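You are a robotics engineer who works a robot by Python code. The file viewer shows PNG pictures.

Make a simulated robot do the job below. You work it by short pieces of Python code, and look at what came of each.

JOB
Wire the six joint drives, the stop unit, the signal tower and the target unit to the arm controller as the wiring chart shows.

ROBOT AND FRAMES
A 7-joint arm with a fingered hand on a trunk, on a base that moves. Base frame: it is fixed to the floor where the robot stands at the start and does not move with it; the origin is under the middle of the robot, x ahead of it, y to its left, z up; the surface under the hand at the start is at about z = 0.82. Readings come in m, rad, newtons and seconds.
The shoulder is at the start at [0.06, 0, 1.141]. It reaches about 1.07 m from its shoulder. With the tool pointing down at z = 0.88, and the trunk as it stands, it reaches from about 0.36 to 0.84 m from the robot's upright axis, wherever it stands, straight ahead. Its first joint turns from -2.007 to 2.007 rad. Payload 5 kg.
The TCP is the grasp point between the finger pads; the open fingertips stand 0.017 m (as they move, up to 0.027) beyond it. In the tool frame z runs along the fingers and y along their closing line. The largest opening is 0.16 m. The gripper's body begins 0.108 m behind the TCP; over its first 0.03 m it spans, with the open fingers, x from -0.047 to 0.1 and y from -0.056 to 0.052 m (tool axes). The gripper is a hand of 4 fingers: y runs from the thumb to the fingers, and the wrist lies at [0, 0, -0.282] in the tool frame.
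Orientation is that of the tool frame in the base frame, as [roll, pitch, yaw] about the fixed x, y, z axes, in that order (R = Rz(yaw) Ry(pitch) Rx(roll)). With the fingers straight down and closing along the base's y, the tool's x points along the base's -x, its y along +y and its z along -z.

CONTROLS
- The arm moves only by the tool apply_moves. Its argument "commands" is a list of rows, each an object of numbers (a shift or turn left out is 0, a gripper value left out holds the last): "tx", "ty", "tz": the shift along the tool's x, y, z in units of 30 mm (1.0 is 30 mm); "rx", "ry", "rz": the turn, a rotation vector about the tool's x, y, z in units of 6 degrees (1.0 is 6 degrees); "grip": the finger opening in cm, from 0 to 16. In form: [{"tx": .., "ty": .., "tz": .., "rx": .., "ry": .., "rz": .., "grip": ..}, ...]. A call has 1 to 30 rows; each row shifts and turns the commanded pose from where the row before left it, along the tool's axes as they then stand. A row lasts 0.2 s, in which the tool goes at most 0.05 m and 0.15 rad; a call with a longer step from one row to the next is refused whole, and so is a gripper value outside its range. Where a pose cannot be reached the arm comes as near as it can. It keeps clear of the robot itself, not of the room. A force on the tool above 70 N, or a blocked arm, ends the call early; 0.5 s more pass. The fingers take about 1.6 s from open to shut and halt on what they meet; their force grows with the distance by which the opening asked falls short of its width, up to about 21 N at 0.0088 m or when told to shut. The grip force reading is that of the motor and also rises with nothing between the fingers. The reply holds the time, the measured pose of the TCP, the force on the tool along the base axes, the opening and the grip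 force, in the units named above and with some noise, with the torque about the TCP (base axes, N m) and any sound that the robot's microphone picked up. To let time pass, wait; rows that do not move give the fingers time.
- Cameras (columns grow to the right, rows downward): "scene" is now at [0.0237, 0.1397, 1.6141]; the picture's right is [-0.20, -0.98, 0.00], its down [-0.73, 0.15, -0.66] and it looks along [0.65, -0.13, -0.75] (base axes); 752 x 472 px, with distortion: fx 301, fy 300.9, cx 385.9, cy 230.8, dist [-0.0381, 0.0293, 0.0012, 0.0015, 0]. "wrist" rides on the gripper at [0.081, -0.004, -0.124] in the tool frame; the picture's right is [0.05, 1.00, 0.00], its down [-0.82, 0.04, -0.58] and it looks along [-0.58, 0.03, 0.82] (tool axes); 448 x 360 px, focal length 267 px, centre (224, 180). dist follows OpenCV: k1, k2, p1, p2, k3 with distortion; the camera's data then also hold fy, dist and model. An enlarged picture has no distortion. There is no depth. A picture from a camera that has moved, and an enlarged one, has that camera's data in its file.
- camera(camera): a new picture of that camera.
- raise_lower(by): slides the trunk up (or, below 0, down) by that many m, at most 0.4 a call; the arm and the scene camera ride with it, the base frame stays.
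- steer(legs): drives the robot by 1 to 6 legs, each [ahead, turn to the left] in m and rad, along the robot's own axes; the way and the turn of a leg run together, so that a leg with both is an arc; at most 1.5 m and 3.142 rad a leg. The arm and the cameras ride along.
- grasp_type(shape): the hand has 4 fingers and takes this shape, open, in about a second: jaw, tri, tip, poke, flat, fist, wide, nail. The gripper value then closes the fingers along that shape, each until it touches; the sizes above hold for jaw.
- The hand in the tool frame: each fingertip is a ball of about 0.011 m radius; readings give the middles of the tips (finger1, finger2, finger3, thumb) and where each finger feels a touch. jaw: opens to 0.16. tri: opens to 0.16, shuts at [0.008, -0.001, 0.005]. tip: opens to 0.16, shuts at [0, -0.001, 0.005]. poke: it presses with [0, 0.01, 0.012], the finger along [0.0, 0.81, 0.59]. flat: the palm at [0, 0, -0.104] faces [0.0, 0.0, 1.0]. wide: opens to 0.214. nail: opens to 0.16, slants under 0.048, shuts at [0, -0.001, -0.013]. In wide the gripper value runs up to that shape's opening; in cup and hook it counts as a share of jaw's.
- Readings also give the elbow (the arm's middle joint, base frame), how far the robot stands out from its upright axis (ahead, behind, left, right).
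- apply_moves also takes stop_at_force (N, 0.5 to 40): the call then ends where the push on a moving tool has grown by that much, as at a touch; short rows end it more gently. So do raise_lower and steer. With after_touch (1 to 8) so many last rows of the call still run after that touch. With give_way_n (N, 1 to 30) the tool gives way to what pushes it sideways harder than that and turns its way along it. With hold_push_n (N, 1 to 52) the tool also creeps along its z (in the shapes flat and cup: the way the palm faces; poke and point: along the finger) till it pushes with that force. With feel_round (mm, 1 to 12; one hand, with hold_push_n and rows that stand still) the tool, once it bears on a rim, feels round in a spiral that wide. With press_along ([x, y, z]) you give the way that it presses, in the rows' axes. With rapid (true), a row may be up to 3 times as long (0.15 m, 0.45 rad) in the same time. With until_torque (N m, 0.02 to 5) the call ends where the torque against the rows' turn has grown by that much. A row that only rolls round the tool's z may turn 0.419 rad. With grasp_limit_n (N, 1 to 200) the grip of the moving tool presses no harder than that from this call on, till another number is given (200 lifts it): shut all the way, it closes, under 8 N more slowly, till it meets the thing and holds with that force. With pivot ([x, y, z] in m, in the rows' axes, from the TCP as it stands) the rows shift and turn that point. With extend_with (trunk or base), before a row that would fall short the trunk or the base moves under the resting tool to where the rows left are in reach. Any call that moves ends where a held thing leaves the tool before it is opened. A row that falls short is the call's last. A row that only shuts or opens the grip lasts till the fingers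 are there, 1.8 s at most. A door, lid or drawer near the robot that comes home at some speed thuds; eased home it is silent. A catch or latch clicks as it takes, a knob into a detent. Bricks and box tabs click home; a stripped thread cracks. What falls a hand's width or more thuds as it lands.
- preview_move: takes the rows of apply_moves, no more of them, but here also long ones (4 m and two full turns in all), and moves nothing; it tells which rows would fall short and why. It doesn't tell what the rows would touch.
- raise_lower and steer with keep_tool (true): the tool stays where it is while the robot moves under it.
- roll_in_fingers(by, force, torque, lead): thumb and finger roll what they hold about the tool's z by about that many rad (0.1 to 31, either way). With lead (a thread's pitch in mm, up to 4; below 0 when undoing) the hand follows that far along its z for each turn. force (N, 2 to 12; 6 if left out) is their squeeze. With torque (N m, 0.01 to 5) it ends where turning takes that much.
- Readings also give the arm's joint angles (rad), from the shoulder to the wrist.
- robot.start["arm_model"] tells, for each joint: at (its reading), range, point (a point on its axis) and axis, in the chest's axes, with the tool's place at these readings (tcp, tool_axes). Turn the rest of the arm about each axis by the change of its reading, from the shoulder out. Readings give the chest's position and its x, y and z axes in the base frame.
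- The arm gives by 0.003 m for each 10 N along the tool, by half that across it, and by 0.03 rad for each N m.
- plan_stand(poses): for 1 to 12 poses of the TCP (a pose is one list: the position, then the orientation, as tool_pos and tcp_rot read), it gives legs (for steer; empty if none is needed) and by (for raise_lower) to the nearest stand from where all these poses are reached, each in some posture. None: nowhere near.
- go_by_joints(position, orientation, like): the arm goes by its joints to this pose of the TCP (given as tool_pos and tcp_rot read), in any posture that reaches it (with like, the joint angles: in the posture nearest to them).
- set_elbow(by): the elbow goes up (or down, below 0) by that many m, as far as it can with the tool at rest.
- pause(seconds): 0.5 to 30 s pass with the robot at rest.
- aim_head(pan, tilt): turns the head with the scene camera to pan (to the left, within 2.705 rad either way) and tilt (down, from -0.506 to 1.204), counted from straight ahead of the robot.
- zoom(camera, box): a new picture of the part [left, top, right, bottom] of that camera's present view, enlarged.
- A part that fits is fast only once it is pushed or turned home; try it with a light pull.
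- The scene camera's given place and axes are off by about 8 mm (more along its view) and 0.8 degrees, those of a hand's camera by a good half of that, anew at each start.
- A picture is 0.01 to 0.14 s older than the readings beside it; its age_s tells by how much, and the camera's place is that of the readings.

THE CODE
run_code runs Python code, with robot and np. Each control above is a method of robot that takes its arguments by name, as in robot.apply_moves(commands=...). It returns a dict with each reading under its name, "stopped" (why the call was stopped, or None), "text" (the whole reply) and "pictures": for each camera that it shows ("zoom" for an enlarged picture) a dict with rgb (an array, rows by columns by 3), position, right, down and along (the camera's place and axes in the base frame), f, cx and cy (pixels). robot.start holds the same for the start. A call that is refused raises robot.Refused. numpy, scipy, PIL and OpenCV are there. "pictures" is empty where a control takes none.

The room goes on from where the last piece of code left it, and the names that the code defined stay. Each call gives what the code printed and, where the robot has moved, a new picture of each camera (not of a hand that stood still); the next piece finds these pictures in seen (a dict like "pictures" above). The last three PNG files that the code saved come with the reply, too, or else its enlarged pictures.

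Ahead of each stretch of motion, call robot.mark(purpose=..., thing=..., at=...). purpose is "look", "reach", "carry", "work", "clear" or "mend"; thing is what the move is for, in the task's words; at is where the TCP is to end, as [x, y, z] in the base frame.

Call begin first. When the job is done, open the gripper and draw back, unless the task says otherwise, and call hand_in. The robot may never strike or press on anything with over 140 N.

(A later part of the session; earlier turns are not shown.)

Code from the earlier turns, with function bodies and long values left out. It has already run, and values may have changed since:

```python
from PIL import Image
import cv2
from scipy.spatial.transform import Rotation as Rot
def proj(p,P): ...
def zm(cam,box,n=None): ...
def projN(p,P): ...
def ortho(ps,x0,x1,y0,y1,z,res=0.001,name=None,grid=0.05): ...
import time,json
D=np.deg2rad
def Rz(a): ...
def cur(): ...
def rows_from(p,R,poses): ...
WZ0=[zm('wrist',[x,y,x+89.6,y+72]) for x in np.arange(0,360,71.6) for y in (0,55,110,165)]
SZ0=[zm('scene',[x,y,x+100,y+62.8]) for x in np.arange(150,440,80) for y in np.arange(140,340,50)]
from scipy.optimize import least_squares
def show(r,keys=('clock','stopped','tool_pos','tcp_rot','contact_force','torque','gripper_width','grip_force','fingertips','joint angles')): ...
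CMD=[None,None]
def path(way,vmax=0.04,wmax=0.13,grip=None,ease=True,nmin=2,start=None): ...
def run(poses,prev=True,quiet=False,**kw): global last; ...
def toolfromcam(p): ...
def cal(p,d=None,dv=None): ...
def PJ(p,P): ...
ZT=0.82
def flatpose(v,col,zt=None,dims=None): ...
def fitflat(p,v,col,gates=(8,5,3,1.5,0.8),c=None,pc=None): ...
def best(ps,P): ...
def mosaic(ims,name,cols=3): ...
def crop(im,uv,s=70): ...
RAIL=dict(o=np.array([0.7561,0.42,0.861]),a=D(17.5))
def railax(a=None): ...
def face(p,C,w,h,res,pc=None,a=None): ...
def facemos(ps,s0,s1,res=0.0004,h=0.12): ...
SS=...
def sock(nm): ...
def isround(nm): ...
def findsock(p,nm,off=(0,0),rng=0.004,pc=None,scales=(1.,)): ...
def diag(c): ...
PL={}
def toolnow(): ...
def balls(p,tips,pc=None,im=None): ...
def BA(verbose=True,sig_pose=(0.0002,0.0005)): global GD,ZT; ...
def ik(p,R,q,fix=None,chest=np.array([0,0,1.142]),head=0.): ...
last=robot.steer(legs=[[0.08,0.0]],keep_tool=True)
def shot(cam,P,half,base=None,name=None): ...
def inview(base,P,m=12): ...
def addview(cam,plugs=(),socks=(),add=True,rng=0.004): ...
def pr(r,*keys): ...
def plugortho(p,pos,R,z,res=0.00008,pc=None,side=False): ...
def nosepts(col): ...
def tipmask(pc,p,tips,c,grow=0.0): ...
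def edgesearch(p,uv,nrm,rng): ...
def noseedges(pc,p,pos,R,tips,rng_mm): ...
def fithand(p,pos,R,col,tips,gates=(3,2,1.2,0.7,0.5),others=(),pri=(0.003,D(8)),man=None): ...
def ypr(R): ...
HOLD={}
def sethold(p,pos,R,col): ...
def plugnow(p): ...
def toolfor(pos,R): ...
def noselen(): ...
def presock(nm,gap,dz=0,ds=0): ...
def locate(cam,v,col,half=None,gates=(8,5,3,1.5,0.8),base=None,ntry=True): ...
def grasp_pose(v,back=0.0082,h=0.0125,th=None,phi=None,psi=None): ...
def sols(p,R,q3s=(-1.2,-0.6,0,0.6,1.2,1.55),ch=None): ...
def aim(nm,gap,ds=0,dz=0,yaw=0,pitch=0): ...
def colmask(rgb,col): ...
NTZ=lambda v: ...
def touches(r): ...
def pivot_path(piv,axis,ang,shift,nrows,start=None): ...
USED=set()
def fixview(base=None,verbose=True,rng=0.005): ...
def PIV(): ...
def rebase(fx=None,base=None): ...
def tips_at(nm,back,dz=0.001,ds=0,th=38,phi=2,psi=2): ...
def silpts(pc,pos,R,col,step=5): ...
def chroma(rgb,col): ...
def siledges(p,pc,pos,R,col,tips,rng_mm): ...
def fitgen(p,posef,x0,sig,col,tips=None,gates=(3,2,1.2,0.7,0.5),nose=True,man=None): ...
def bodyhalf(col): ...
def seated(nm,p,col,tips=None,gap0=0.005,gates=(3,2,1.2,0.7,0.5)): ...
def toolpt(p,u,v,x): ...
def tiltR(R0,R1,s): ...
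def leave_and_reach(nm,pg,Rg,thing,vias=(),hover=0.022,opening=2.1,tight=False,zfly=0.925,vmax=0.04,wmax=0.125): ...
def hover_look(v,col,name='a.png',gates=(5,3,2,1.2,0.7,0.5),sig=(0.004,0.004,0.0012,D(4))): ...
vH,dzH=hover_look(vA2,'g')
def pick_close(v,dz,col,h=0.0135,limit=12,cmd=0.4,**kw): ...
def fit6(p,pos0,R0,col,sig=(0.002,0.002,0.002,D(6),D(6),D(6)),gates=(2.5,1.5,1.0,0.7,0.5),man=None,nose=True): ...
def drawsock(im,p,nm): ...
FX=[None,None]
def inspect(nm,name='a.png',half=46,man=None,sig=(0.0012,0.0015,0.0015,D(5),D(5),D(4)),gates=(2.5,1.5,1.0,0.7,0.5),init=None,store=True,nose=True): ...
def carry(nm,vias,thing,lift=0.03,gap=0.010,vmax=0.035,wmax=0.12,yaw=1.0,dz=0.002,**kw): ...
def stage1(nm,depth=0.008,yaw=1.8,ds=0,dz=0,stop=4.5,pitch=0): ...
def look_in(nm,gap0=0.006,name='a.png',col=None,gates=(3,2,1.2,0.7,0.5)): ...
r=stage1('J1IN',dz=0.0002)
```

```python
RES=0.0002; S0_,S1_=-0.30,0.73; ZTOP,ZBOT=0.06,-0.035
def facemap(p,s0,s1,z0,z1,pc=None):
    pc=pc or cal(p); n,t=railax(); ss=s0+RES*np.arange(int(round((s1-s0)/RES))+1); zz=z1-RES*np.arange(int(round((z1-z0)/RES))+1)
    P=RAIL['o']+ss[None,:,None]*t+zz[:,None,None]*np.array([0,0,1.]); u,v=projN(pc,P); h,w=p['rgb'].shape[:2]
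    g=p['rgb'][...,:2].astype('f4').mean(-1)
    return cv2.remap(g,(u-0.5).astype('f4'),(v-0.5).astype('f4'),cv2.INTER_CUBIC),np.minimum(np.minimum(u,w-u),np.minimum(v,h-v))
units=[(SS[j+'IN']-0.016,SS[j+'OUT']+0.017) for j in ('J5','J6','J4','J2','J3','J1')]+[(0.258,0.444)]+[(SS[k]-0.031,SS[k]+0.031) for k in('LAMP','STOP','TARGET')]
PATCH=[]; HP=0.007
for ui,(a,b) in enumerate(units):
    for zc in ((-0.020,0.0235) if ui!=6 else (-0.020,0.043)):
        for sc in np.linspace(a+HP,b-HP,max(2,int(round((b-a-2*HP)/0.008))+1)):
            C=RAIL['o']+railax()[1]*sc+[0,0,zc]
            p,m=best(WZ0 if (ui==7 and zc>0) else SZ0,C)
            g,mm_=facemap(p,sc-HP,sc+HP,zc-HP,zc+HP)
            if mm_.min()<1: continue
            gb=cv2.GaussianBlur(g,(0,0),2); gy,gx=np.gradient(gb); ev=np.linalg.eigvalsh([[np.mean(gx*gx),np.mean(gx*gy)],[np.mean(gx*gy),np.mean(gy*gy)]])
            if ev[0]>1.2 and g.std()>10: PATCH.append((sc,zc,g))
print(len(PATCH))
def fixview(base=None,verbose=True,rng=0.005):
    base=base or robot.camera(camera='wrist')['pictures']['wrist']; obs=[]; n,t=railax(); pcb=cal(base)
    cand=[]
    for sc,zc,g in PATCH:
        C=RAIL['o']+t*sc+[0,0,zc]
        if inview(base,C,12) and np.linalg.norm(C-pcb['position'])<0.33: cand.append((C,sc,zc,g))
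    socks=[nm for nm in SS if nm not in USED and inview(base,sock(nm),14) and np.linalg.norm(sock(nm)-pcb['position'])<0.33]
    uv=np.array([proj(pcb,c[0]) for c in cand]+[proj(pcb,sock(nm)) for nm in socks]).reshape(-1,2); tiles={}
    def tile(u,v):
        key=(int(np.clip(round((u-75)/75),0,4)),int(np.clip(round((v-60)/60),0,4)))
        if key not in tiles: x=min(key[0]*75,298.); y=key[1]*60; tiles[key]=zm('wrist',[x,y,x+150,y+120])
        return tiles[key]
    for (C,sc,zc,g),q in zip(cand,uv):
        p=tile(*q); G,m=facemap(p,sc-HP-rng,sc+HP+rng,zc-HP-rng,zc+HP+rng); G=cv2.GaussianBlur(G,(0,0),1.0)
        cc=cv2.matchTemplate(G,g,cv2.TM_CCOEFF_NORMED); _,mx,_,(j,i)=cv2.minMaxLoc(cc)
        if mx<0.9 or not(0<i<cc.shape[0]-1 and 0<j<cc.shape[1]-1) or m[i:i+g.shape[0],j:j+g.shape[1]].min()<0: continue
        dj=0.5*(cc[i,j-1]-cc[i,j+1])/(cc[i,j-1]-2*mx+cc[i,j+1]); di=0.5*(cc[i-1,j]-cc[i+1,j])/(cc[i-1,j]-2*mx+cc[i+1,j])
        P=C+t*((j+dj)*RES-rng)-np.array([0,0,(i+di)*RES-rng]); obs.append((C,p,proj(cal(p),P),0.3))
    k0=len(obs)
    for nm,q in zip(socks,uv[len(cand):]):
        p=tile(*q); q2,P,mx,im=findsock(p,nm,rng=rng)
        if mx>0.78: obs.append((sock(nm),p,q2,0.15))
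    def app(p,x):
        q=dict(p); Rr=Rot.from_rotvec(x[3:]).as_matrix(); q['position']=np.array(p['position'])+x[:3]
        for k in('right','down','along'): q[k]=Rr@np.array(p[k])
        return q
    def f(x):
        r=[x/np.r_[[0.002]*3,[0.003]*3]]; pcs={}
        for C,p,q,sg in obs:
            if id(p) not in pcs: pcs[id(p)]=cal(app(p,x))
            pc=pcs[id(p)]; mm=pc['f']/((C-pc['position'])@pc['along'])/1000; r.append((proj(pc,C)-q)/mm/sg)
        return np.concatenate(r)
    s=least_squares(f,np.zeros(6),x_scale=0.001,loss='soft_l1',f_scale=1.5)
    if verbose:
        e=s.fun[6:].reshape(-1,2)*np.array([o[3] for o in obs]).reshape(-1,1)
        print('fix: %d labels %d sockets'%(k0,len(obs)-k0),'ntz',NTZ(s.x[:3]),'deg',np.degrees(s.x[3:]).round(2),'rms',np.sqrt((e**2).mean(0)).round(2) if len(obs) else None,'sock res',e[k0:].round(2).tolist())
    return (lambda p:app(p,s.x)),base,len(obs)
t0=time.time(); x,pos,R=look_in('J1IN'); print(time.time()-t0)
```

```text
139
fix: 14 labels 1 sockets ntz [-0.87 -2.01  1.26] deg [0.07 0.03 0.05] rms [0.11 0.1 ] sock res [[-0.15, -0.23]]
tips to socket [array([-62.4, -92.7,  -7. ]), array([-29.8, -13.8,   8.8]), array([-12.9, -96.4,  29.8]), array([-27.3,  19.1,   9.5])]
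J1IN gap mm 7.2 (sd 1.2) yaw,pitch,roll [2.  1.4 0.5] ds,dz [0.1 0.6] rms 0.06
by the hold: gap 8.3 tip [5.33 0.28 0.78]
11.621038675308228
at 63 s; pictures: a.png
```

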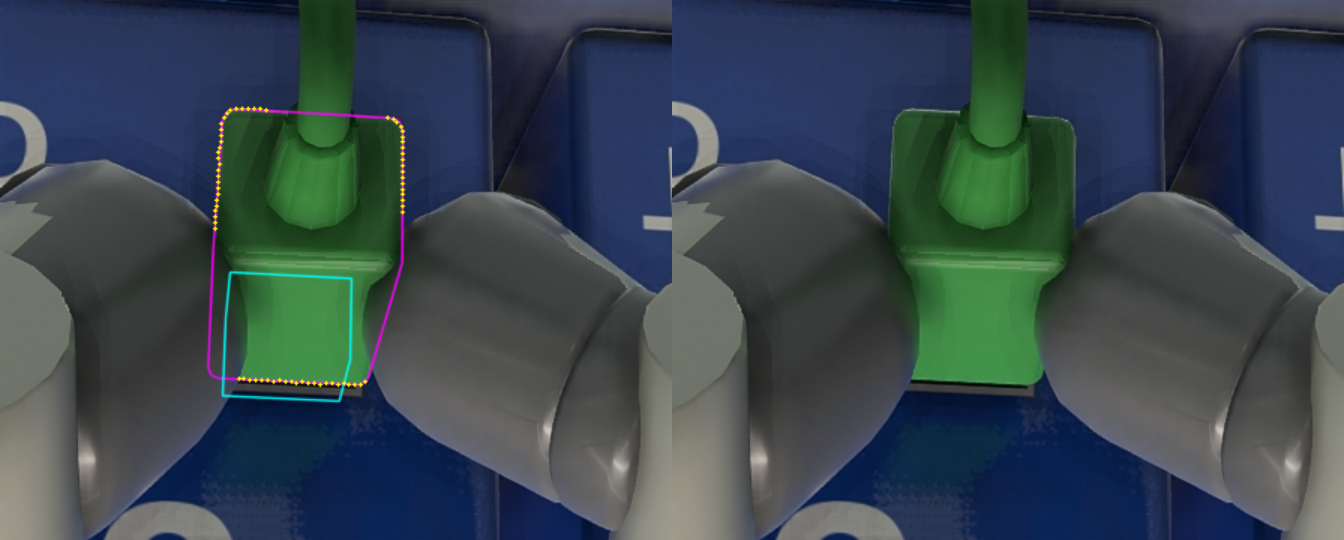

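```python
def heard(r): return [l for l in r['text'].split('\n') if l.startswith('heard')]
def stage2(nm,gap,th=46,phi=2,psi=4.5,dz=0.0005,ds=0.0,loose=1.6,extra=0.0075,fromrear=0.005,stop=24):
    n,t=railax(); col=HOLD['col']; rebase(*FX); p0,R0=CMD[0].copy(),CMD[1].copy()
    p2,R2=tips_at(nm,gap+2*bodyhalf(col)-fromrear,dz=dz,ds=ds,th=th,phi=phi,psi=psi)
    robot.mark(purpose='work',thing='plug into '+nm,at=[float(x) for x in p2+n*gap])
    ps=[(p0,R0,loose)]+path([(p2,R2)],vmax=0.005,wmax=0.08,ease=False,nmin=3)+[(p2,R2),(p2,R2,0.0)]
    r=run(ps,grasp_limit_n=200,quiet=True); pr(r)
    tc=touches(r)
    if not(tc[1] and tc[3]) or r['grip_force']<15: print('GRIP?'); return r
    return push_home(nm,gap+extra,stop)
def push_home(nm,L,stop=24):
    n,t=railax(); p2,R2=CMD[0].copy(),CMD[1].copy(); rS=cur()[0]; k=int(np.ceil(L/0.003))
    r=run([(p2+n*L*i/k,R2) for i in range(1,k+1)]+[(p2+n*L,R2)],stop_at_force=stop,quiet=True,prev=False)
    if not r['stopped']: pr(r)
    went=NTZ(cur()[0]-rS); F=NTZ(np.array(r['contact_force']))/1000; print('went',went,'force ntz',F,heard(r))
    if not heard(r): print('NO SNAP'); return r
    return pull_test(F[0])
def pull_test(F0):
    n,t=railax(); p3,R3=CMD[0].copy(),CMD[1].copy(); rS=cur()[0]; b=(max(-F0,0)+5.0)/2300.
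    r=run([(p3-n*b*0.6,R3),(p3-n*b,R3),(p3-n*b,R3),(p3-n*b,R3)],quiet=True,prev=False)
    print('pull: went',NTZ(cur()[0]-rS),'force ntz',NTZ(np.array(r['contact_force']))/1000,r.get('mean force'),heard(r),r['stopped']); return r
r=stage2('J1IN',0.0076)
x,pos,R=look_in('J1IN',gap0=0.001,gates=(2,1.2,0.7))
```

```text
clock: 66.2 | tool_pos: [0.7617, 0.258, 0.8693] | tcp_rot: [3.105, 0.797, -2.759] | contact_force: [1.7, 0.3, 0.7] | mean force: [0.51, -0.14, 0.2] | torque: [-0.01, 0.01, -0.03] | gripper_width: 0.0117 | grip_force: 21.3 | fingertips: [[0.0308, 0.1085, -0.0013], [0.0001, 0.0128, 0.0062], [-0.0302, 0.1103, -0.0038], [-0.0003, -0.0183, 0.0037]] | touch: [-, [0.0003, 0.006, 0.0049], -, [-0.0007, -0.0086, 0.0044]] | joint angles: [0.51, 1.185, 1.11, 2.032, -2.625, 0.878, -0.143] | 
clock: 67.8 | tool_pos: [0.7694, 0.2598, 0.8712] | tcp_rot: [3.107, 0.79, -2.761] | contact_force: [-13.7, -5.7, 2.3] | torque: [-0.03, 0.05, -0.1] | gripper_width: 0.0119 | grip_force: 20.8 | fingertips: [[0.0297, 0.1071, -0.0017], [0.0002, 0.0142, 0.007], [-0.03, 0.0985, 0.003], [-0.0003, -0.0183, 0.0037]] | touch: [-, [-0.0006, 0.007, 0.0052], -, [0.0006, -0.0098, 0.0042]] | joint angles: [0.494, 1.187, 1.105, 1.998, -2.594, 0.86, -0.159] | heard: snap | 
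went [7.89 0.58 1.9 ] force ntz [-14.7766   1.3536   2.3   ] ['heard: snap']
pull: went [-1.83 -1.2   0.2 ] force ntz [ 1.909  -1.0797  0.8   ] [1.09, 1.56, 0.85] [] None
fix: 19 labels 1 sockets ntz [-0.3  -1.5   1.06] deg [ 0.12  0.06 -0.02] rms [0.1  0.11] sock res [[-0.17, -0.29]]
tips to socket [array([ -60.3, -104.8,  -12.8]), array([-23.8, -14.9,  -0.3]), array([-14.4, -99.9,  26.4]), array([-22.4,  17.7,   1.5])]
J1IN gap mm -1.6 (sd 1.4) yaw,pitch,roll [ 1.1  1.4 -0.8] ds,dz [-0.2  0.1] rms 0.08
by the hold: gap 1.9 tip [11.5  -1.23 -1.59]
at 69 s; pictures: scene, wrist, a.png
```

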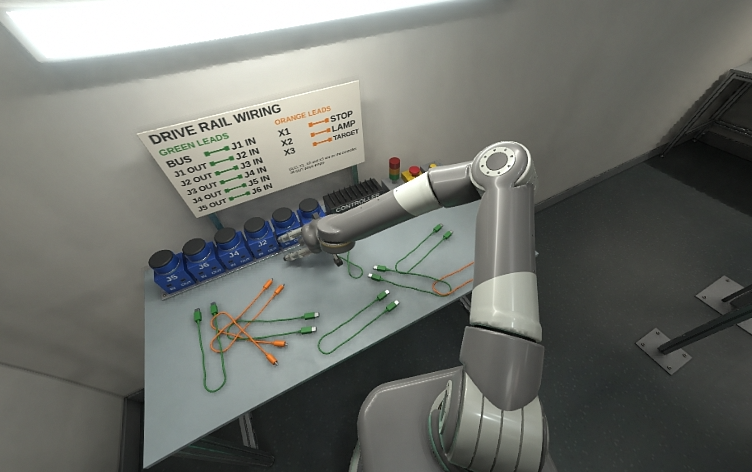

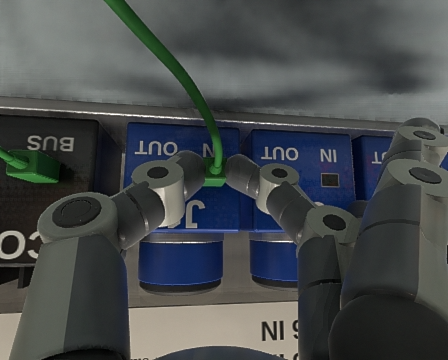

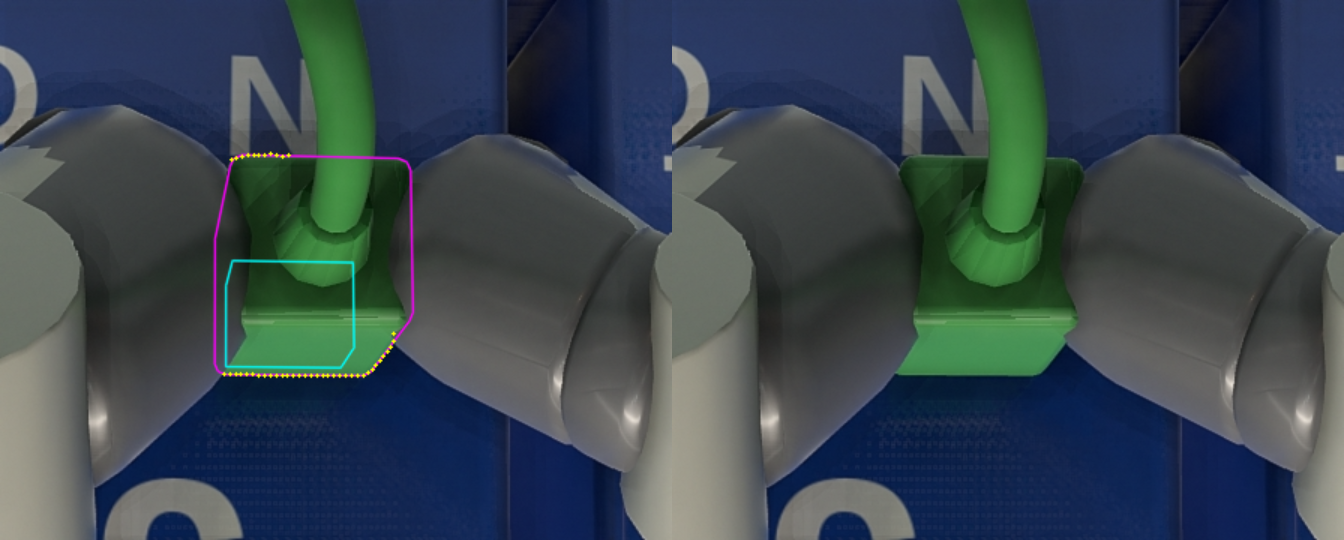

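```python
def topview(x0=0.33,x1=0.98,y0=-0.42,y1=0.74,name='a.png',res=0.0008):
    base=robot.camera(camera='scene')['pictures']['scene']; pc=cal(base)
    uv=np.array([proj(pc,[x,y,ZT]) for x in(x0,x1) for y in(y0,y1)]); u0,v0=np.maximum(uv.min(0),0); u1,v1=np.minimum(uv.max(0),[752,472])
    Z=[cal(zm('scene',[min(u,602),min(v,378),min(u,602)+150,min(v,378)+94])) for u in np.arange(u0,u1,135) for v in np.arange(v0,v1,84)]
    ortho(Z,x0,x1,y0,y1,ZT+0.004,res,name); return base
def handcaps(p,R,gap=0.0146,spare='in'):
    yf=gap/2+0.0095; yt=-gap/2-0.012
    F=[((0,yf,.006),.010),((0,yf+.0173,-.013),.0105),((0,yf+.032,-.049),.012),((0,.03,-.1),.014)]
    T=[((0,yt,.004),.0125),((0,yt-.0105,-.0175),.013),((0,yt-.037,-.048),.014),((0,-.035,-.1),.016)]
    ch={'finger':F,'thumb':T,'cam':[((.085,0,-.122),.02),((.06,0,-.14),.02)],'palm':[((.02,0,-.14),.04),((-.02,0,-.14),.04)]}
    for nm,x in(('f1',.03),('f3',-.03)):
        ch[nm]=[((x,.094,.005),.010),((x,.092,-.02),.0105),((x,.075,-.056),.012),((x,.03,-.1),.014)] if spare=='in' else [((x,.125,-.015),.010),((x,.115,-.038),.0105),((x,.085,-.066),.012),((x,.03,-.1),.014)]
    out={}
    for nm,c in ch.items():
        P=[];Rr=[]
        for (a,ra),(b,rb) in zip(c[:-1],c[1:]):
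            for s in np.linspace(0,1,9): P.append(np.array(a)*(1-s)+np.array(b)*s); Rr.append(ra*(1-s)+rb*s)
        out[nm]=(np.array(P)@R.T+p,np.array(Rr))
    return out
def boxd(P,c,R,h):
    q=np.abs((P-c)@R)-h; return np.linalg.norm(np.maximum(q,0),axis=1)+np.minimum(q.max(1),0)
LOOSE={}
def obstacles(skip=()):
    n,t=railax(); Rr=Rz(RAIL['a']); O={}
    for i,(a,b) in enumerate(units):
        top={6:0.068,7:0.125,8:0.07,9:0.055}.get(i,0.08)
        O['unit%d'%i]=(RAIL['o']+t*(a+b)/2+n*0.04+[0,0,(top-0.046)/2],Rr,np.array([0.04,(b-a)/2+0.004,(top+0.046)/2]))
    for nm in USED:
        if nm not in skip: O[nm]=(sock(nm)-n*0.0137,Rr,np.array([0.0137,0.0074,0.007])); O[nm+'tail']=(sock(nm)-n*0.04,Rr,np.array([0.014,0.003,0.003]))
    for nm,v in LOOSE.items():
        if nm not in skip: O[nm]=(np.array([v[0],v[1],ZT+0.007]),Rz(v[2]),np.array([0.02,0.0075,0.007]))
    return O
def clear(p,R,gap=0.0146,spare='in',skip=(),lim=0.006):
    H=handcaps(p,R,gap,spare); o=[]
    for on,(c,Rr,h) in obstacles(skip).items():
        for hn,(P,r_) in H.items():
            d=(boxd(P,c,Rr,h)-r_).min()
            if d<lim: o.append((hn,on,round(d*1000,1)))
    return o
for th,phi,psi,dz in((46,2,4.5,0.0005),(44,6,1.5,0.002),(40,9,1,0.002),(36,12,0,0.002)):
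    print(th,phi,psi,'regrip',clear(*tips_at('J1OUT',0.030,dz=dz,th=th,phi=phi,psi=psi),gap=0.016,spare='out',skip=['J1OUT']),'home',clear(*tips_at('J1OUT',0.0224,dz=dz,th=th,phi=phi,psi=psi),gap=0.0105,skip=['J1OUT']))
base=topview()
```

```text
46 2 4.5 regrip [('finger', 'J1IN', np.float64(1.1)), ('finger', 'J1INtail', np.float64(-1.5))] home [('f3', 'unit4', np.float64(1.2)), ('finger', 'J1IN', np.float64(-2.6)), ('finger', 'J1INtail', np.float64(0.2))]
44 6 1.5 regrip [('finger', 'J1IN', np.float64(1.1)), ('finger', 'J1INtail', np.float64(1.2))] home [('f3', 'unit4', np.float64(-0.1)), ('finger', 'J1IN', np.float64(-1.6)), ('finger', 'J1INtail', np.float64(2.9))]
40 9 1 regrip [('finger', 'J1IN', np.float64(1.5)), ('finger', 'J1INtail', np.float64(2.7))] home [('f3', 'unit4', np.float64(0.4)), ('finger', 'J1IN', np.float64(-0.7)), ('finger', 'J1INtail', np.float64(4.5))]
36 12 0 regrip [('finger', 'J1IN', np.float64(1.7)), ('finger', 'J1INtail', np.float64(4.1))] home [('f3', 'unit4', np.float64(-0.5)), ('finger', 'J1IN', np.float64(0.4)), ('finger', 'J1INtail', np.float64(5.9))]
at 69 s; pictures: a.png
```

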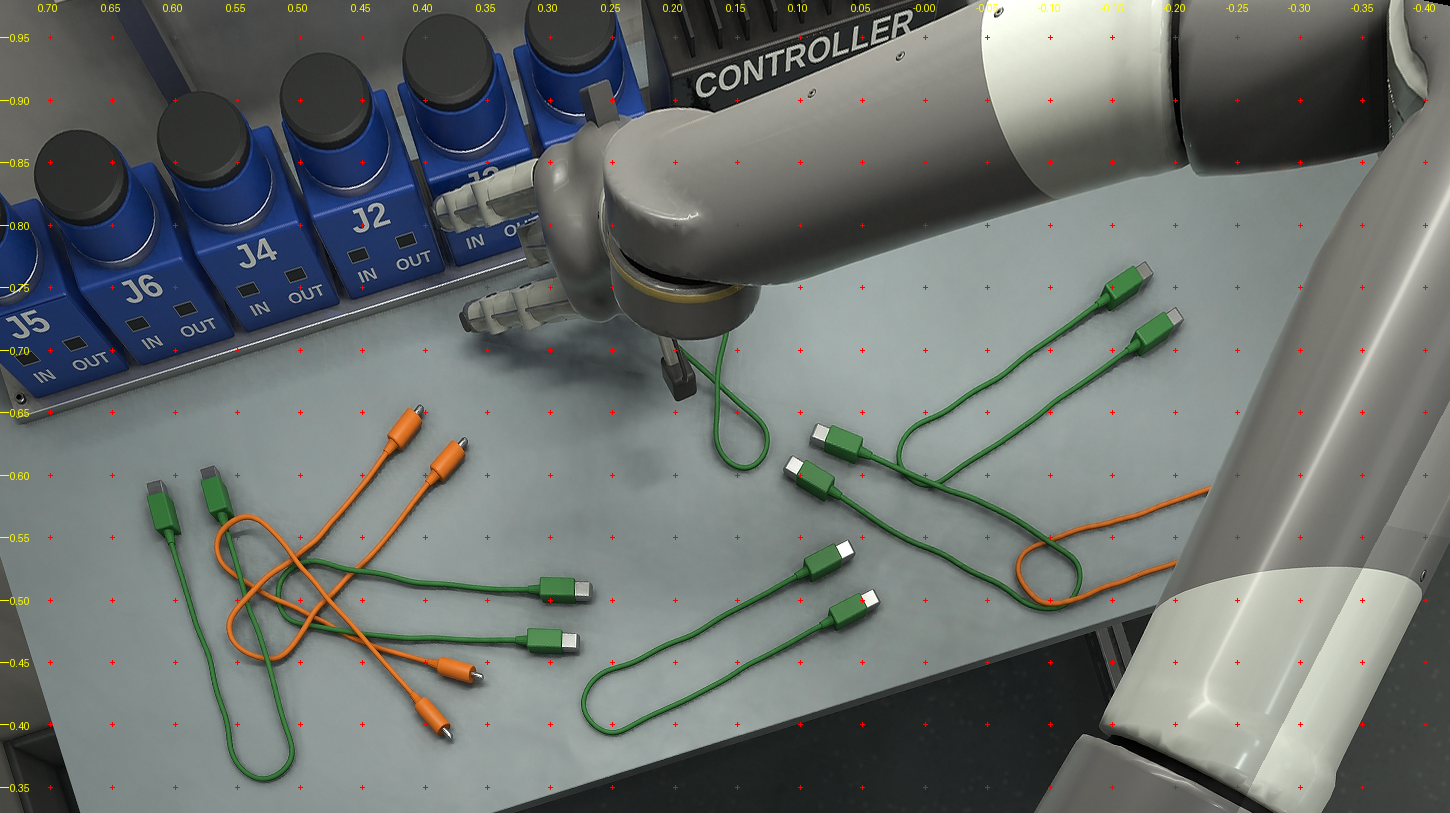

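```python
def locate(cam,v,col,half=None,gates=(8,5,3,1.5),base=None,quiet=False):
    base=base or robot.camera(camera=cam)['pictures'][cam]
    v=np.array(v,float); P=flatpose(v,col)[0]; pc=cal(base); dist=np.linalg.norm(P-pc['position'])
    half=half or max(38 if cam=='wrist' else 40,0.036*base['f']/dist)
    p=shot(cam,P,half,base); v1,cc,rms=fitflat(p,v,col,gates)
    x,pos,R,im,sd,rms=fitgen(p,lambda x:flatpose(x,col),v1,(0.003,0.003,D(8)),col,None,(1.5,1.0,0.7),nose=False)
    if not quiet: print(cam,'at',x[:2],'yaw',round(np.degrees(x[2]),1),'rms',round(rms,2))
    return x,crop(im,proj(cal(p),pos),110),p
def checkpath(ps,gap=0.021,spare='out',skip=(),lim=0.008,i0=0):
    bad={}
    for i,q in enumerate(ps):
        if i<i0: continue
        for hn,on,d in clear(q[0],q[1],gap,spare,skip,lim):
            if (hn,on) not in bad or d<bad[(hn,on)][0]: bad[(hn,on)]=(float(d),i)
    return bad
def leave_and_reach(nm,pg,Rg,thing,vias=(),hover=0.022,opening=2.1,tight=False,zfly=0.925,vmax=0.043,wmax=0.13,dry=False,skip=(),back=0.035):
    n,t=railax(); rebase(); CMD[0]=CMD[0]-n*0.0015; p0,R0=CMD[0].copy(),CMD[1].copy()
    g=1.35 if tight else opening
    head=[(p0+n*0.001,R0,g),(p0+n*0.001,R0,g),(p0-n*0.003+[0,0,0.004],R0,g),(p0-n*0.008+[0,0,0.012],R0,g)]
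    ph=pg+[0,0,hover]; pb=p0-n*back; pb[2]=zfly-0.012
    way=[(pb,tiltR(R0,Rg,0.06))]+[(np.array(p),tiltR(R0,Rg,s) if np.isscalar(s) else s) for p,s in vias]+[(ph+[0,0,0.03],Rg),(ph,Rg)]
    body=path(way,vmax=vmax,wmax=wmax,start=head[-1][:2],grip=(opening,opening,0,1))
    allp=head+body
    bad=checkpath(body+[(pg,Rg)],skip=skip,i0=2); print(len(body),'rows; near:',bad)
    chk=allp[::2]+[allp[-1],(pg,Rg)] if len(allp)>28 else allp+[(pg,Rg)]
    tx=robot.preview_move(commands=rows_from(p0,R0,chk[:30]))['text']
    if not tx.startswith('every row'): print(tx); raise RuntimeError('reach')
    if dry: return
    if any(d<0 for d,i in bad.values()): raise RuntimeError('clearance')
    robot.mark(purpose='clear',thing='plug in '+nm,at=[float(x) for x in head[-1][0]])
    run(head,quiet=True,prev=False)
    robot.mark(purpose='reach',thing=thing,at=[float(x) for x in pg])
    r=run(body,quiet=True,prev=False); show(r,('clock','stopped','tool_pos','contact_force','gripper_width','joint angles')); return r
vA,im,p=locate('scene',[0.752,-0.158,D(-54)],'g',base=base); vB,im2,p=locate('scene',[0.713,-0.186,D(-54)],'g',base=base); mosaic([im,im2],'b.png')
LOOSE.update(G6b=vB,G5a=PL['G5a'],G5b=PL['G5b'],G4a=PL['G4a'],G4b=PL['G4b'],G2up=PL['G2up'],G2lo=PL['G2lo'])
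pg,Rg=grasp_pose(vA,h=0.014)
r=leave_and_reach('J1IN',pg,Rg,'green lead plug',vias=[([0.72,0.08,0.935],0.5)])
vH,dzH=hover_look(vA,'g')
```

```text
scene at [ 0.747  -0.1558] yaw -56.0 rms 0.06
scene at [ 0.7104 -0.18  ] yaw -56.0 rms 0.07
15 rows; near: {('thumb', 'G6b'): (-0.8, 15)}
Traceback (most recent call last):
  File "code58", line 38, in <module>
    r=leave_and_reach('J1IN',pg,Rg,'green lead plug',vias=[([0.72,0.08,0.935],0.5)])
  File "code58", line 30, in leave_and_reach
    if any(d<0 for d,i in bad.values()): raise RuntimeError('clearance')
                                         ^^^^^^^^^^^^^^^^^^^^^^^^^^^^^^^
RuntimeError: clearance
at 69 s; pictures: scene, wrist, b.png
```

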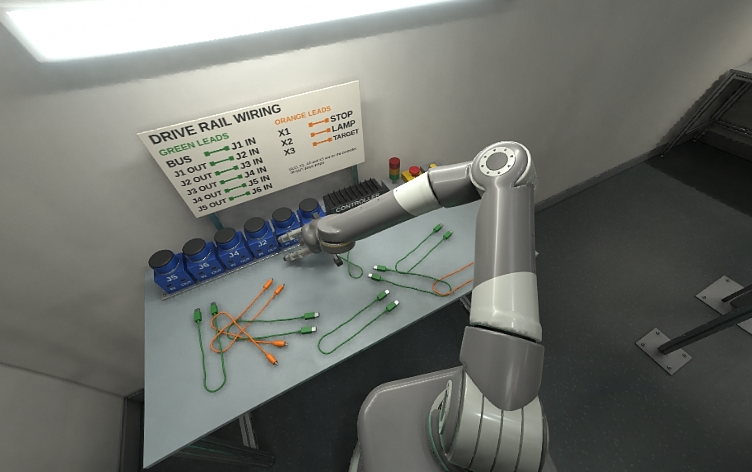

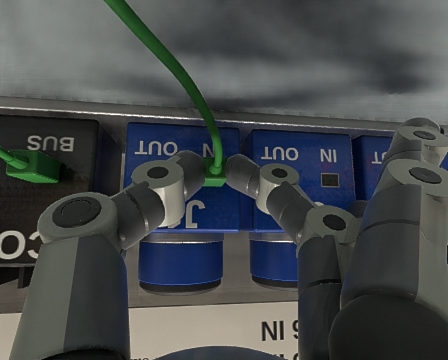

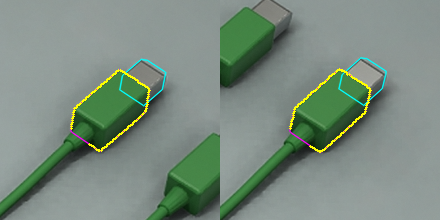

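```python
r=leave_and_reach('J1IN',pg,Rg,'green lead plug',vias=[([0.72,0.08,0.935],0.5)],opening=2.0,skip=['G6b'])
vH,dzH=hover_look(vA,'g')
```

```text
15 rows; near: {}
clock 74.0 | stopped None | tool_pos [0.7442, -0.1456, 0.8614] | contact_force [0.1, -0.8, 0.7] | gripper_width 0.0198 | joint angles [0.862, 1.061, 1.037, 1.974, -2.297, 1.33, 0.155]
plug [ 0.7441 -0.1592] shift mm [-2.9 -3.4] dz mm 0.0 yaw -56.1 (was -56.0) rms 0.06 sd [0.3 0.4 0.3]
at 74 s; pictures: scene, wrist, a.png
```

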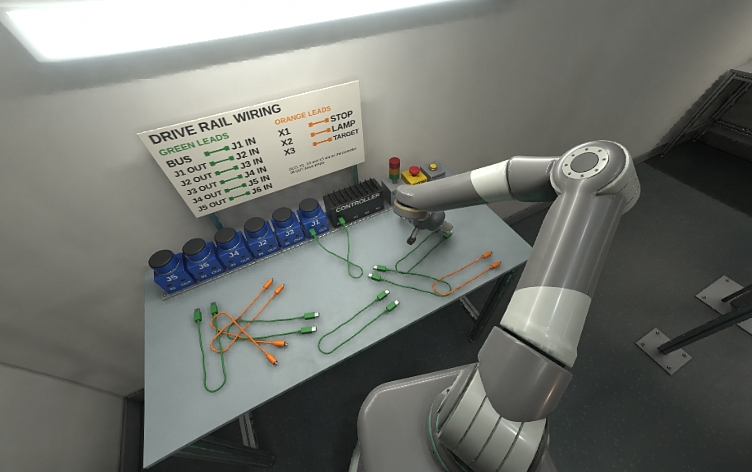

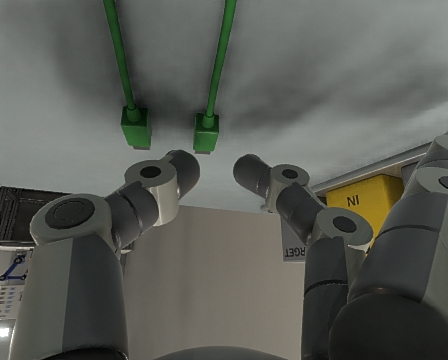

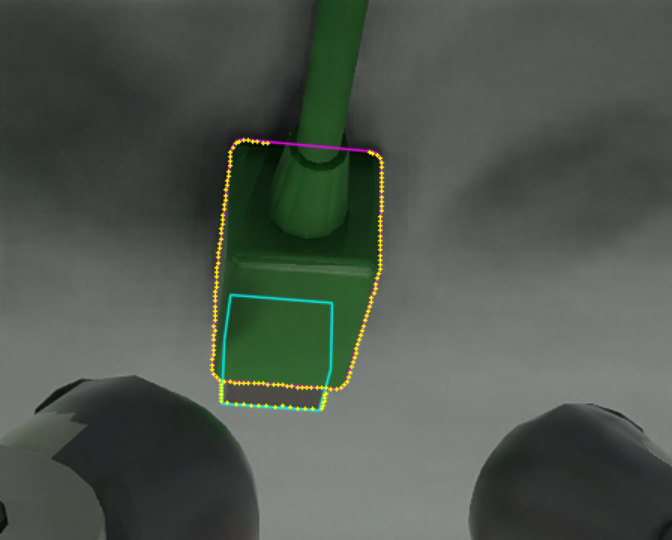

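```python
def good(r):
    tc=touches(r); return bool(tc[1] and tc[3]) and 0.006<r['gripper_width']<0.016
r=pick_close(vH,dzH,'g')
if good(r):
    r=carry('J1OUT',[([0.755,-0.06,0.91],0.35),([0.735,0.12,0.915],0.9)],'green lead plug',vmax=0.04)
    if not r['stopped']: pH,pos,R=inspect('J1OUT')
```

```text
clock: 76.4 | tool_pos: [0.7396, -0.1496, 0.8413] | tcp_rot: [3.107, 0.627, 2.259] | contact_force: [1.3, 2.0, 5.5] | mean force: [-0.92, -0.24, 4.45] | torque: [0.25, -0.18, -0.01] | gripper_width: 0.0109 | grip_force: 11.8 | fingertips: [[0.0295, 0.1109, -0.0044], [-0.0004, 0.0139, 0.006], [-0.0306, 0.1111, -0.0029], [-0.0007, -0.0185, 0.004]] | touch: [[0.0351, 0.1105, 0.0024], [0.0007, 0.0057, 0.0057], -, [0.0016, -0.0114, 0.0089]] | joint angles: [0.86, 1.089, 1.004, 1.983, -2.344, 1.309, 0.201] | 
fit6 shift [-0.4  0.7  0.9] [4.7 0.9 3.3] sd [0.7 0.1 0.3] [0.6 0.3 0.3] rms 0.06
ypr [-52.8  -0.8   4.7] tips in plug frame [array([-42.2, 109.9,  -8.2]), array([-6.5, 15.4,  6.5]), array([  6.6, 114.8,  26.4]), array([ -5.6, -16.8,  10. ])]
clock: 80.1 | tool_pos: [0.761, 0.2209, 0.8782] | tcp_rot: [-3.074, 0.627, -2.724] | contact_force: [0.6, -0.4, 1.1] | torque: [-0.03, 0.02, 0.01] | gripper_width: 0.011 | grip_force: 5.1 | fingertips: [[0.0298, 0.107, -0.0008], [-0.0005, 0.0146, 0.0062], [-0.0297, 0.0952, 0.0049], [0.0004, -0.0181, 0.0032]] | touch: [-, [0.0009, 0.0067, 0.0072], -, [0.0008, -0.0078, 0.0061]] | joint angles: [0.518, 1.108, 1.138, 1.979, -2.26, 0.918, -0.45] | 
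fix: 19 labels 1 sockets ntz [ 0.09 -1.29  0.57] deg [0.16 0.08 0.07] rms [0.08 0.1 ] sock res [[-0.16, -0.25]]
fit6 shift [-0.8  0.  -0.1] [-1.7 -1.4  0. ] sd [0.7 0.1 0.3] [0.6 0.3 0.3] rms 0.06
ypr [ 0.9  0.7 -1.6] tip-sock n,t,z [-10.17  -1.8    0.38]
tips in plug frame [array([-39.5, 106.2,  -7. ]), array([-5.4, 15.9,  7. ]), array([12.8, 98.1, 23.1]), array([ -5.9, -16.8,   9.7])] f3 to face -26.38
at 80 s; pictures: scene, wrist, a.png
```

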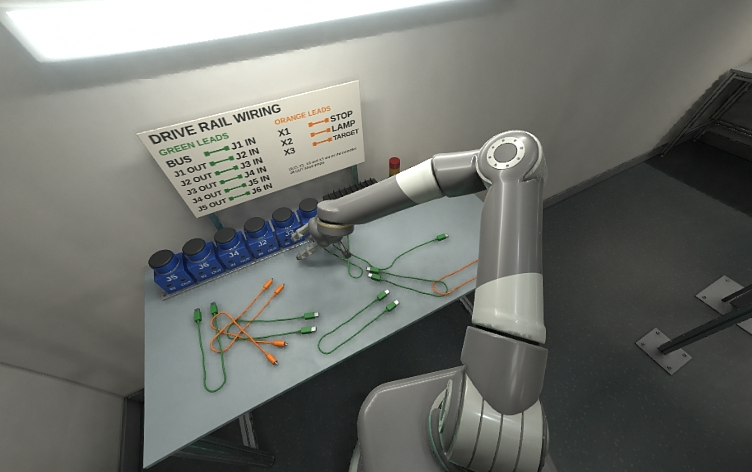

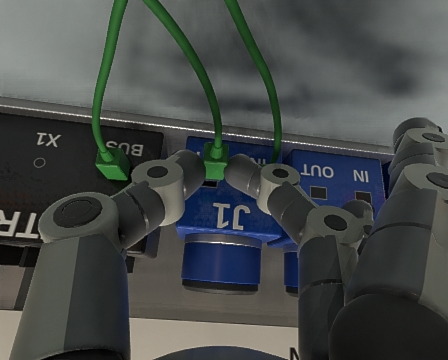

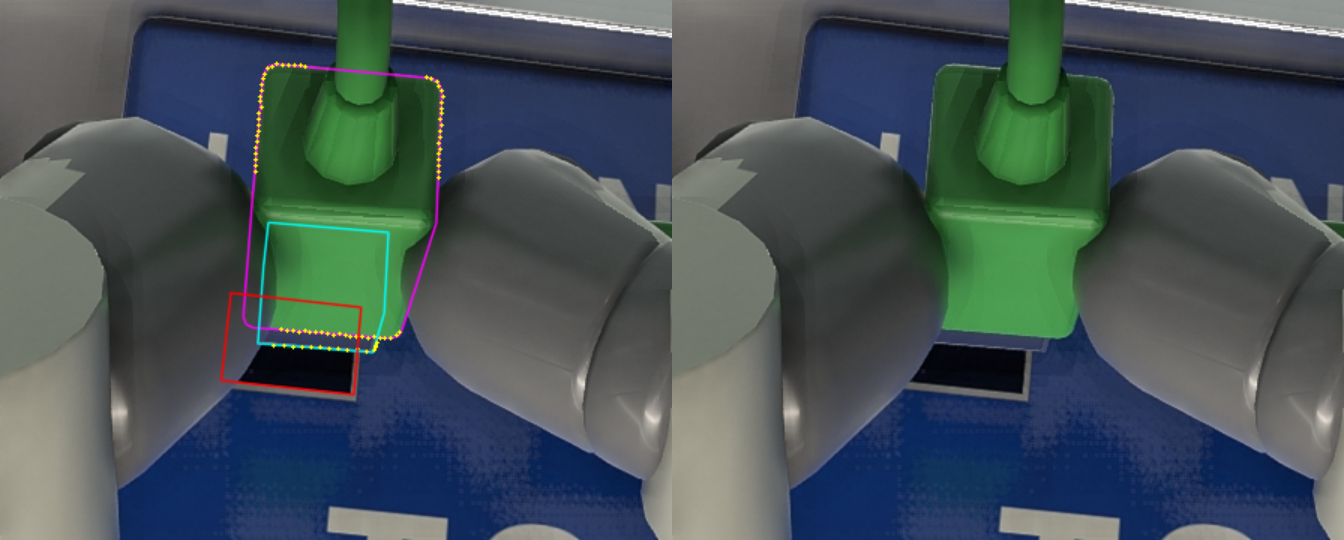

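```python
r=stage1('J1OUT',depth=0.0072,dz=0.0003,yaw=2.0)
x,pos,R=look_in('J1OUT')
```

```text
clock: 82.6
tool_pos: [0.7746, 0.2228, 0.8773]
tcp_rot: [-3.116, 0.623, -2.728]
contact_force: [0.4, 1.1, 0.4]
torque: [0.0, -0.03, -0.01]
gripper_width: 0.0099
grip_force: 9.5
shape: tip
fingertips: [[0.0294, 0.0949, 0.0038], [0.0002, 0.0141, 0.0061], [-0.0302, 0.0947, 0.0049], [0.0004, -0.0181, 0.0032]]
touch: [-, [0.0013, 0.0068, 0.0066], -, [0.0013, -0.0079, 0.0067]]
joint angles: [0.527, 1.127, 1.141, 1.927, -2.187, 0.855, -0.522]
elbow: [0.4648, -0.1492, 1.2927]
joints allow a turn about the tool's z of: [3.491, -4.014]
trunk travel left (down, up): [-0.751, 0.239]
robot x, y, heading: [0.0777, -0.0023, -0.001]
stands out: [0.726, 0.302, 0.345, 0.345]
chest position: [0.0789, 0.0005, 1.1427]
chest axes: [[1.0, 0.0, -0.0001], [0.0, 1.0, -0.0001], [0.0001, 0.0001, 1.0]]
head pan, tilt: [-0.201, 0.846]
stopped in row 7: the force on the tool changed by as much as was asked; the commanded pose now lies on the row's line, as far along as the tool got
fix: 15 labels 2 sockets ntz [ 0.16 -1.46  0.22] deg [0.01 0.07 0.02] rms [0.15 0.13] sock res [[-0.13, -0.12], [-0.13, -0.21]]
tips to socket [array([-62.1, -92. , -10. ]), array([-29.5, -14.3,   6.8]), array([-13.4, -97.1,  24. ]), array([-28.3,  17.9,   9.7])]
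J1OUT gap mm 8.2 (sd 1.1) yaw,pitch,roll [1.9 2.5 0.1] ds,dz [0.2 0.7] rms 0.06
by the hold: gap 9.1 tip [ 4.46 -0.28  0.24]
at 83 s; pictures: scene, wrist, a.png
```

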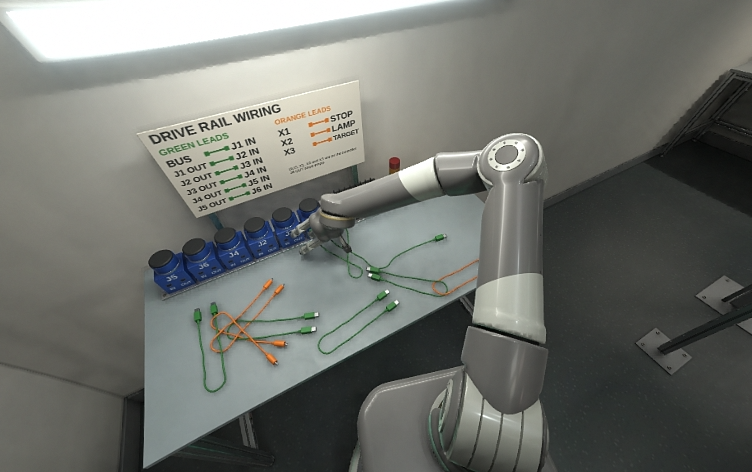

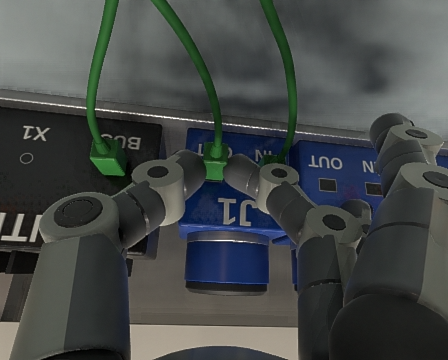

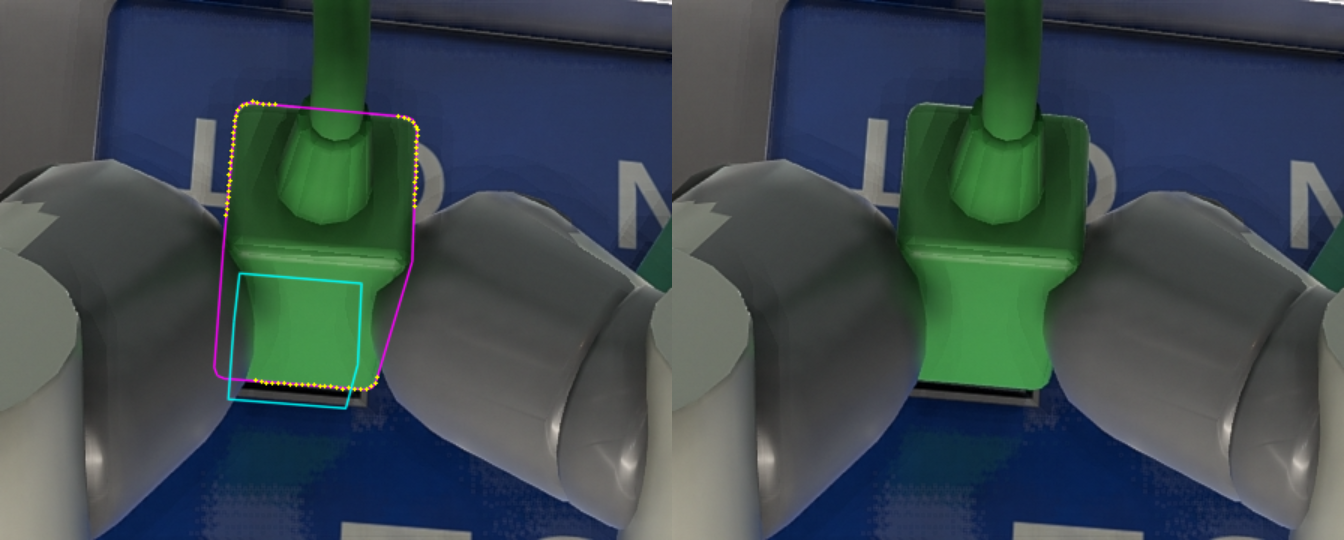

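```python
def pull_test(F0):
    n,t=railax(); p3,R3=CMD[0].copy(),CMD[1].copy(); rS=cur()[0]; b=(max(-F0,0)+7.5)/2300.
    r=run([(p3-n*b*0.6,R3),(p3-n*b,R3),(p3-n*b,R3),(p3-n*b,R3)],quiet=True,prev=False)
    print('pull: went',NTZ(cur()[0]-rS),'force ntz',NTZ(np.array(r['contact_force']))/1000,r.get('mean force'),heard(r),r['stopped']); return r
def stage2(nm,gap,th=46,phi=2,psi=4.5,dz=0.0005,ds=0.0,loose=1.6,extra=0.0075,fromrear=0.005,stop=24,pre=0.0):
    n,t=railax(); col=HOLD['col']; rebase(*FX); p0,R0=CMD[0].copy(),CMD[1].copy()
    p2,R2=tips_at(nm,gap+2*bodyhalf(col)-fromrear,dz=dz,ds=ds,th=th,phi=phi,psi=psi)
    print('near:',clear(p2,R2,0.016,'out',[nm],0.002),clear(p2+n*gap,R2,0.0105,'in',[nm],0.002))
    robot.mark(purpose='work',thing='plug into '+nm,at=[float(x) for x in p2+n*gap])
    ps=[(p0+n*pre,R0),(p0+n*pre,R0),(p0+n*pre*0.5,R0,loose)] if pre else [(p0,R0,loose)]
    ps+=path([(p2,R2)],vmax=0.005,wmax=0.08,ease=False,nmin=3,start=ps[-1][:2])+[(p2,R2),(p2,R2,0.0)]
    r=run(ps,grasp_limit_n=200,quiet=True); pr(r)
    tc=touches(r)
    if not(tc[1] and tc[3]) or r['grip_force']<15: print('GRIP?'); return r
    return push_home(nm,gap+extra,stop)
r=stage2('J1OUT',0.0075,th=42,phi=9,psi=1.5,dz=0.0015,pre=0.0033,fromrear=0.0045)
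x,pos,R=look_in('J1OUT',gap0=0.001,gates=(2,1.2,0.7))
```

```text
near: [] [('finger', 'J1IN', np.float64(-0.5))]
clock: 85.4 | tool_pos: [0.7735, 0.2219, 0.8724] | tcp_rot: [2.991, 0.728, -2.814] | contact_force: [1.4, 0.1, 0.6] | mean force: [0.35, -0.11, -0.01] | torque: [0.0, 0.0, -0.01] | gripper_width: 0.011 | grip_force: 21.0 | fingertips: [[0.0297, 0.1136, -0.0059], [-0.0002, 0.0123, 0.006], [-0.031, 0.1142, -0.0066], [-0.0004, -0.0197, 0.0037]] | touch: [-, [0.0, 0.0059, 0.0057], -, [0.0004, -0.0088, 0.0044]] | joint angles: [0.654, 1.237, 1.18, 1.991, -2.388, 0.73, -0.365] | 
clock: 86.7 | tool_pos: [0.7804, 0.2228, 0.8718] | tcp_rot: [2.986, 0.724, -2.814] | contact_force: [-14.4, -6.5, 2.8] | torque: [0.03, 0.07, 0.1] | gripper_width: 0.0115 | grip_force: 21.0 | fingertips: [[0.0299, 0.0965, 0.0038], [-0.0002, 0.0123, 0.006], [-0.0299, 0.0959, 0.0041], [-0.0001, -0.019, 0.0026]] | touch: [-, [0.0003, 0.009, 0.0046], -, [0.0004, -0.0094, 0.0037]] | joint angles: [0.637, 1.236, 1.171, 1.957, -2.347, 0.71, -0.389] | heard: snap | 
went [ 6.85  1.2  -0.6 ] force ntz [-15.6834   1.9083   2.8   ] ['heard: snap']
pull: went [-0.01 -0.32 -0.4 ] force ntz [5.0945 0.1255 2.3   ] [4.38, 0.85, 2.31] [] None
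fix: 16 labels 1 sockets ntz [-1.14 -2.29  1.05] deg [0.13 0.05 0.  ] rms [0.12 0.11] sock res [[-0.36, -0.31]]
tips to socket [array([-58.9, -93.7,  -7.2]), array([-25. , -12.6,   2.8]), array([-14.8, -94.6,  33.8]), array([-22.7,  18.9,   2. ])]
J1OUT gap mm -0.1 (sd 1.0) yaw,pitch,roll [ 2.5  3.  -0.3] ds,dz [0.1 0.1] rms 0.06
by the hold: gap 4.0 tip [ 9.48 -2.29 -2.46]
at 88 s; pictures: scene, wrist, a.png
```

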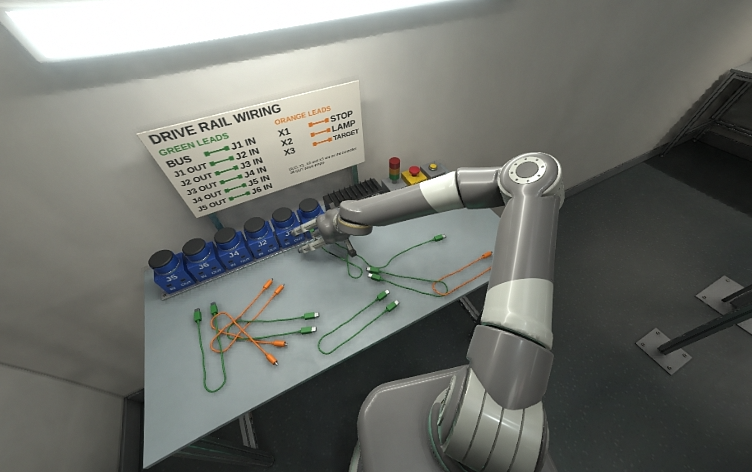

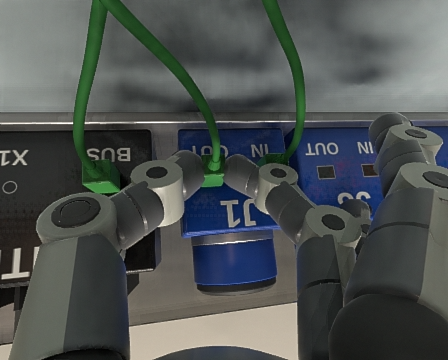

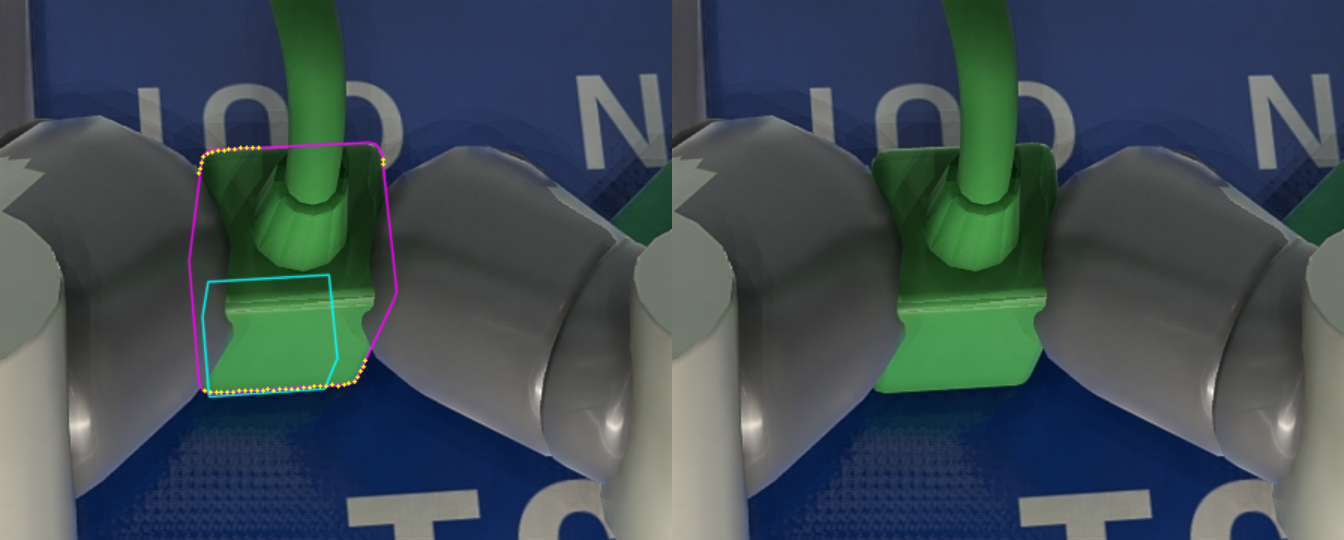

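```python
base=topview(0.45,0.9,-0.42,0.3,res=0.0006)
```

```text
at 88 s; pictures: a.png
```

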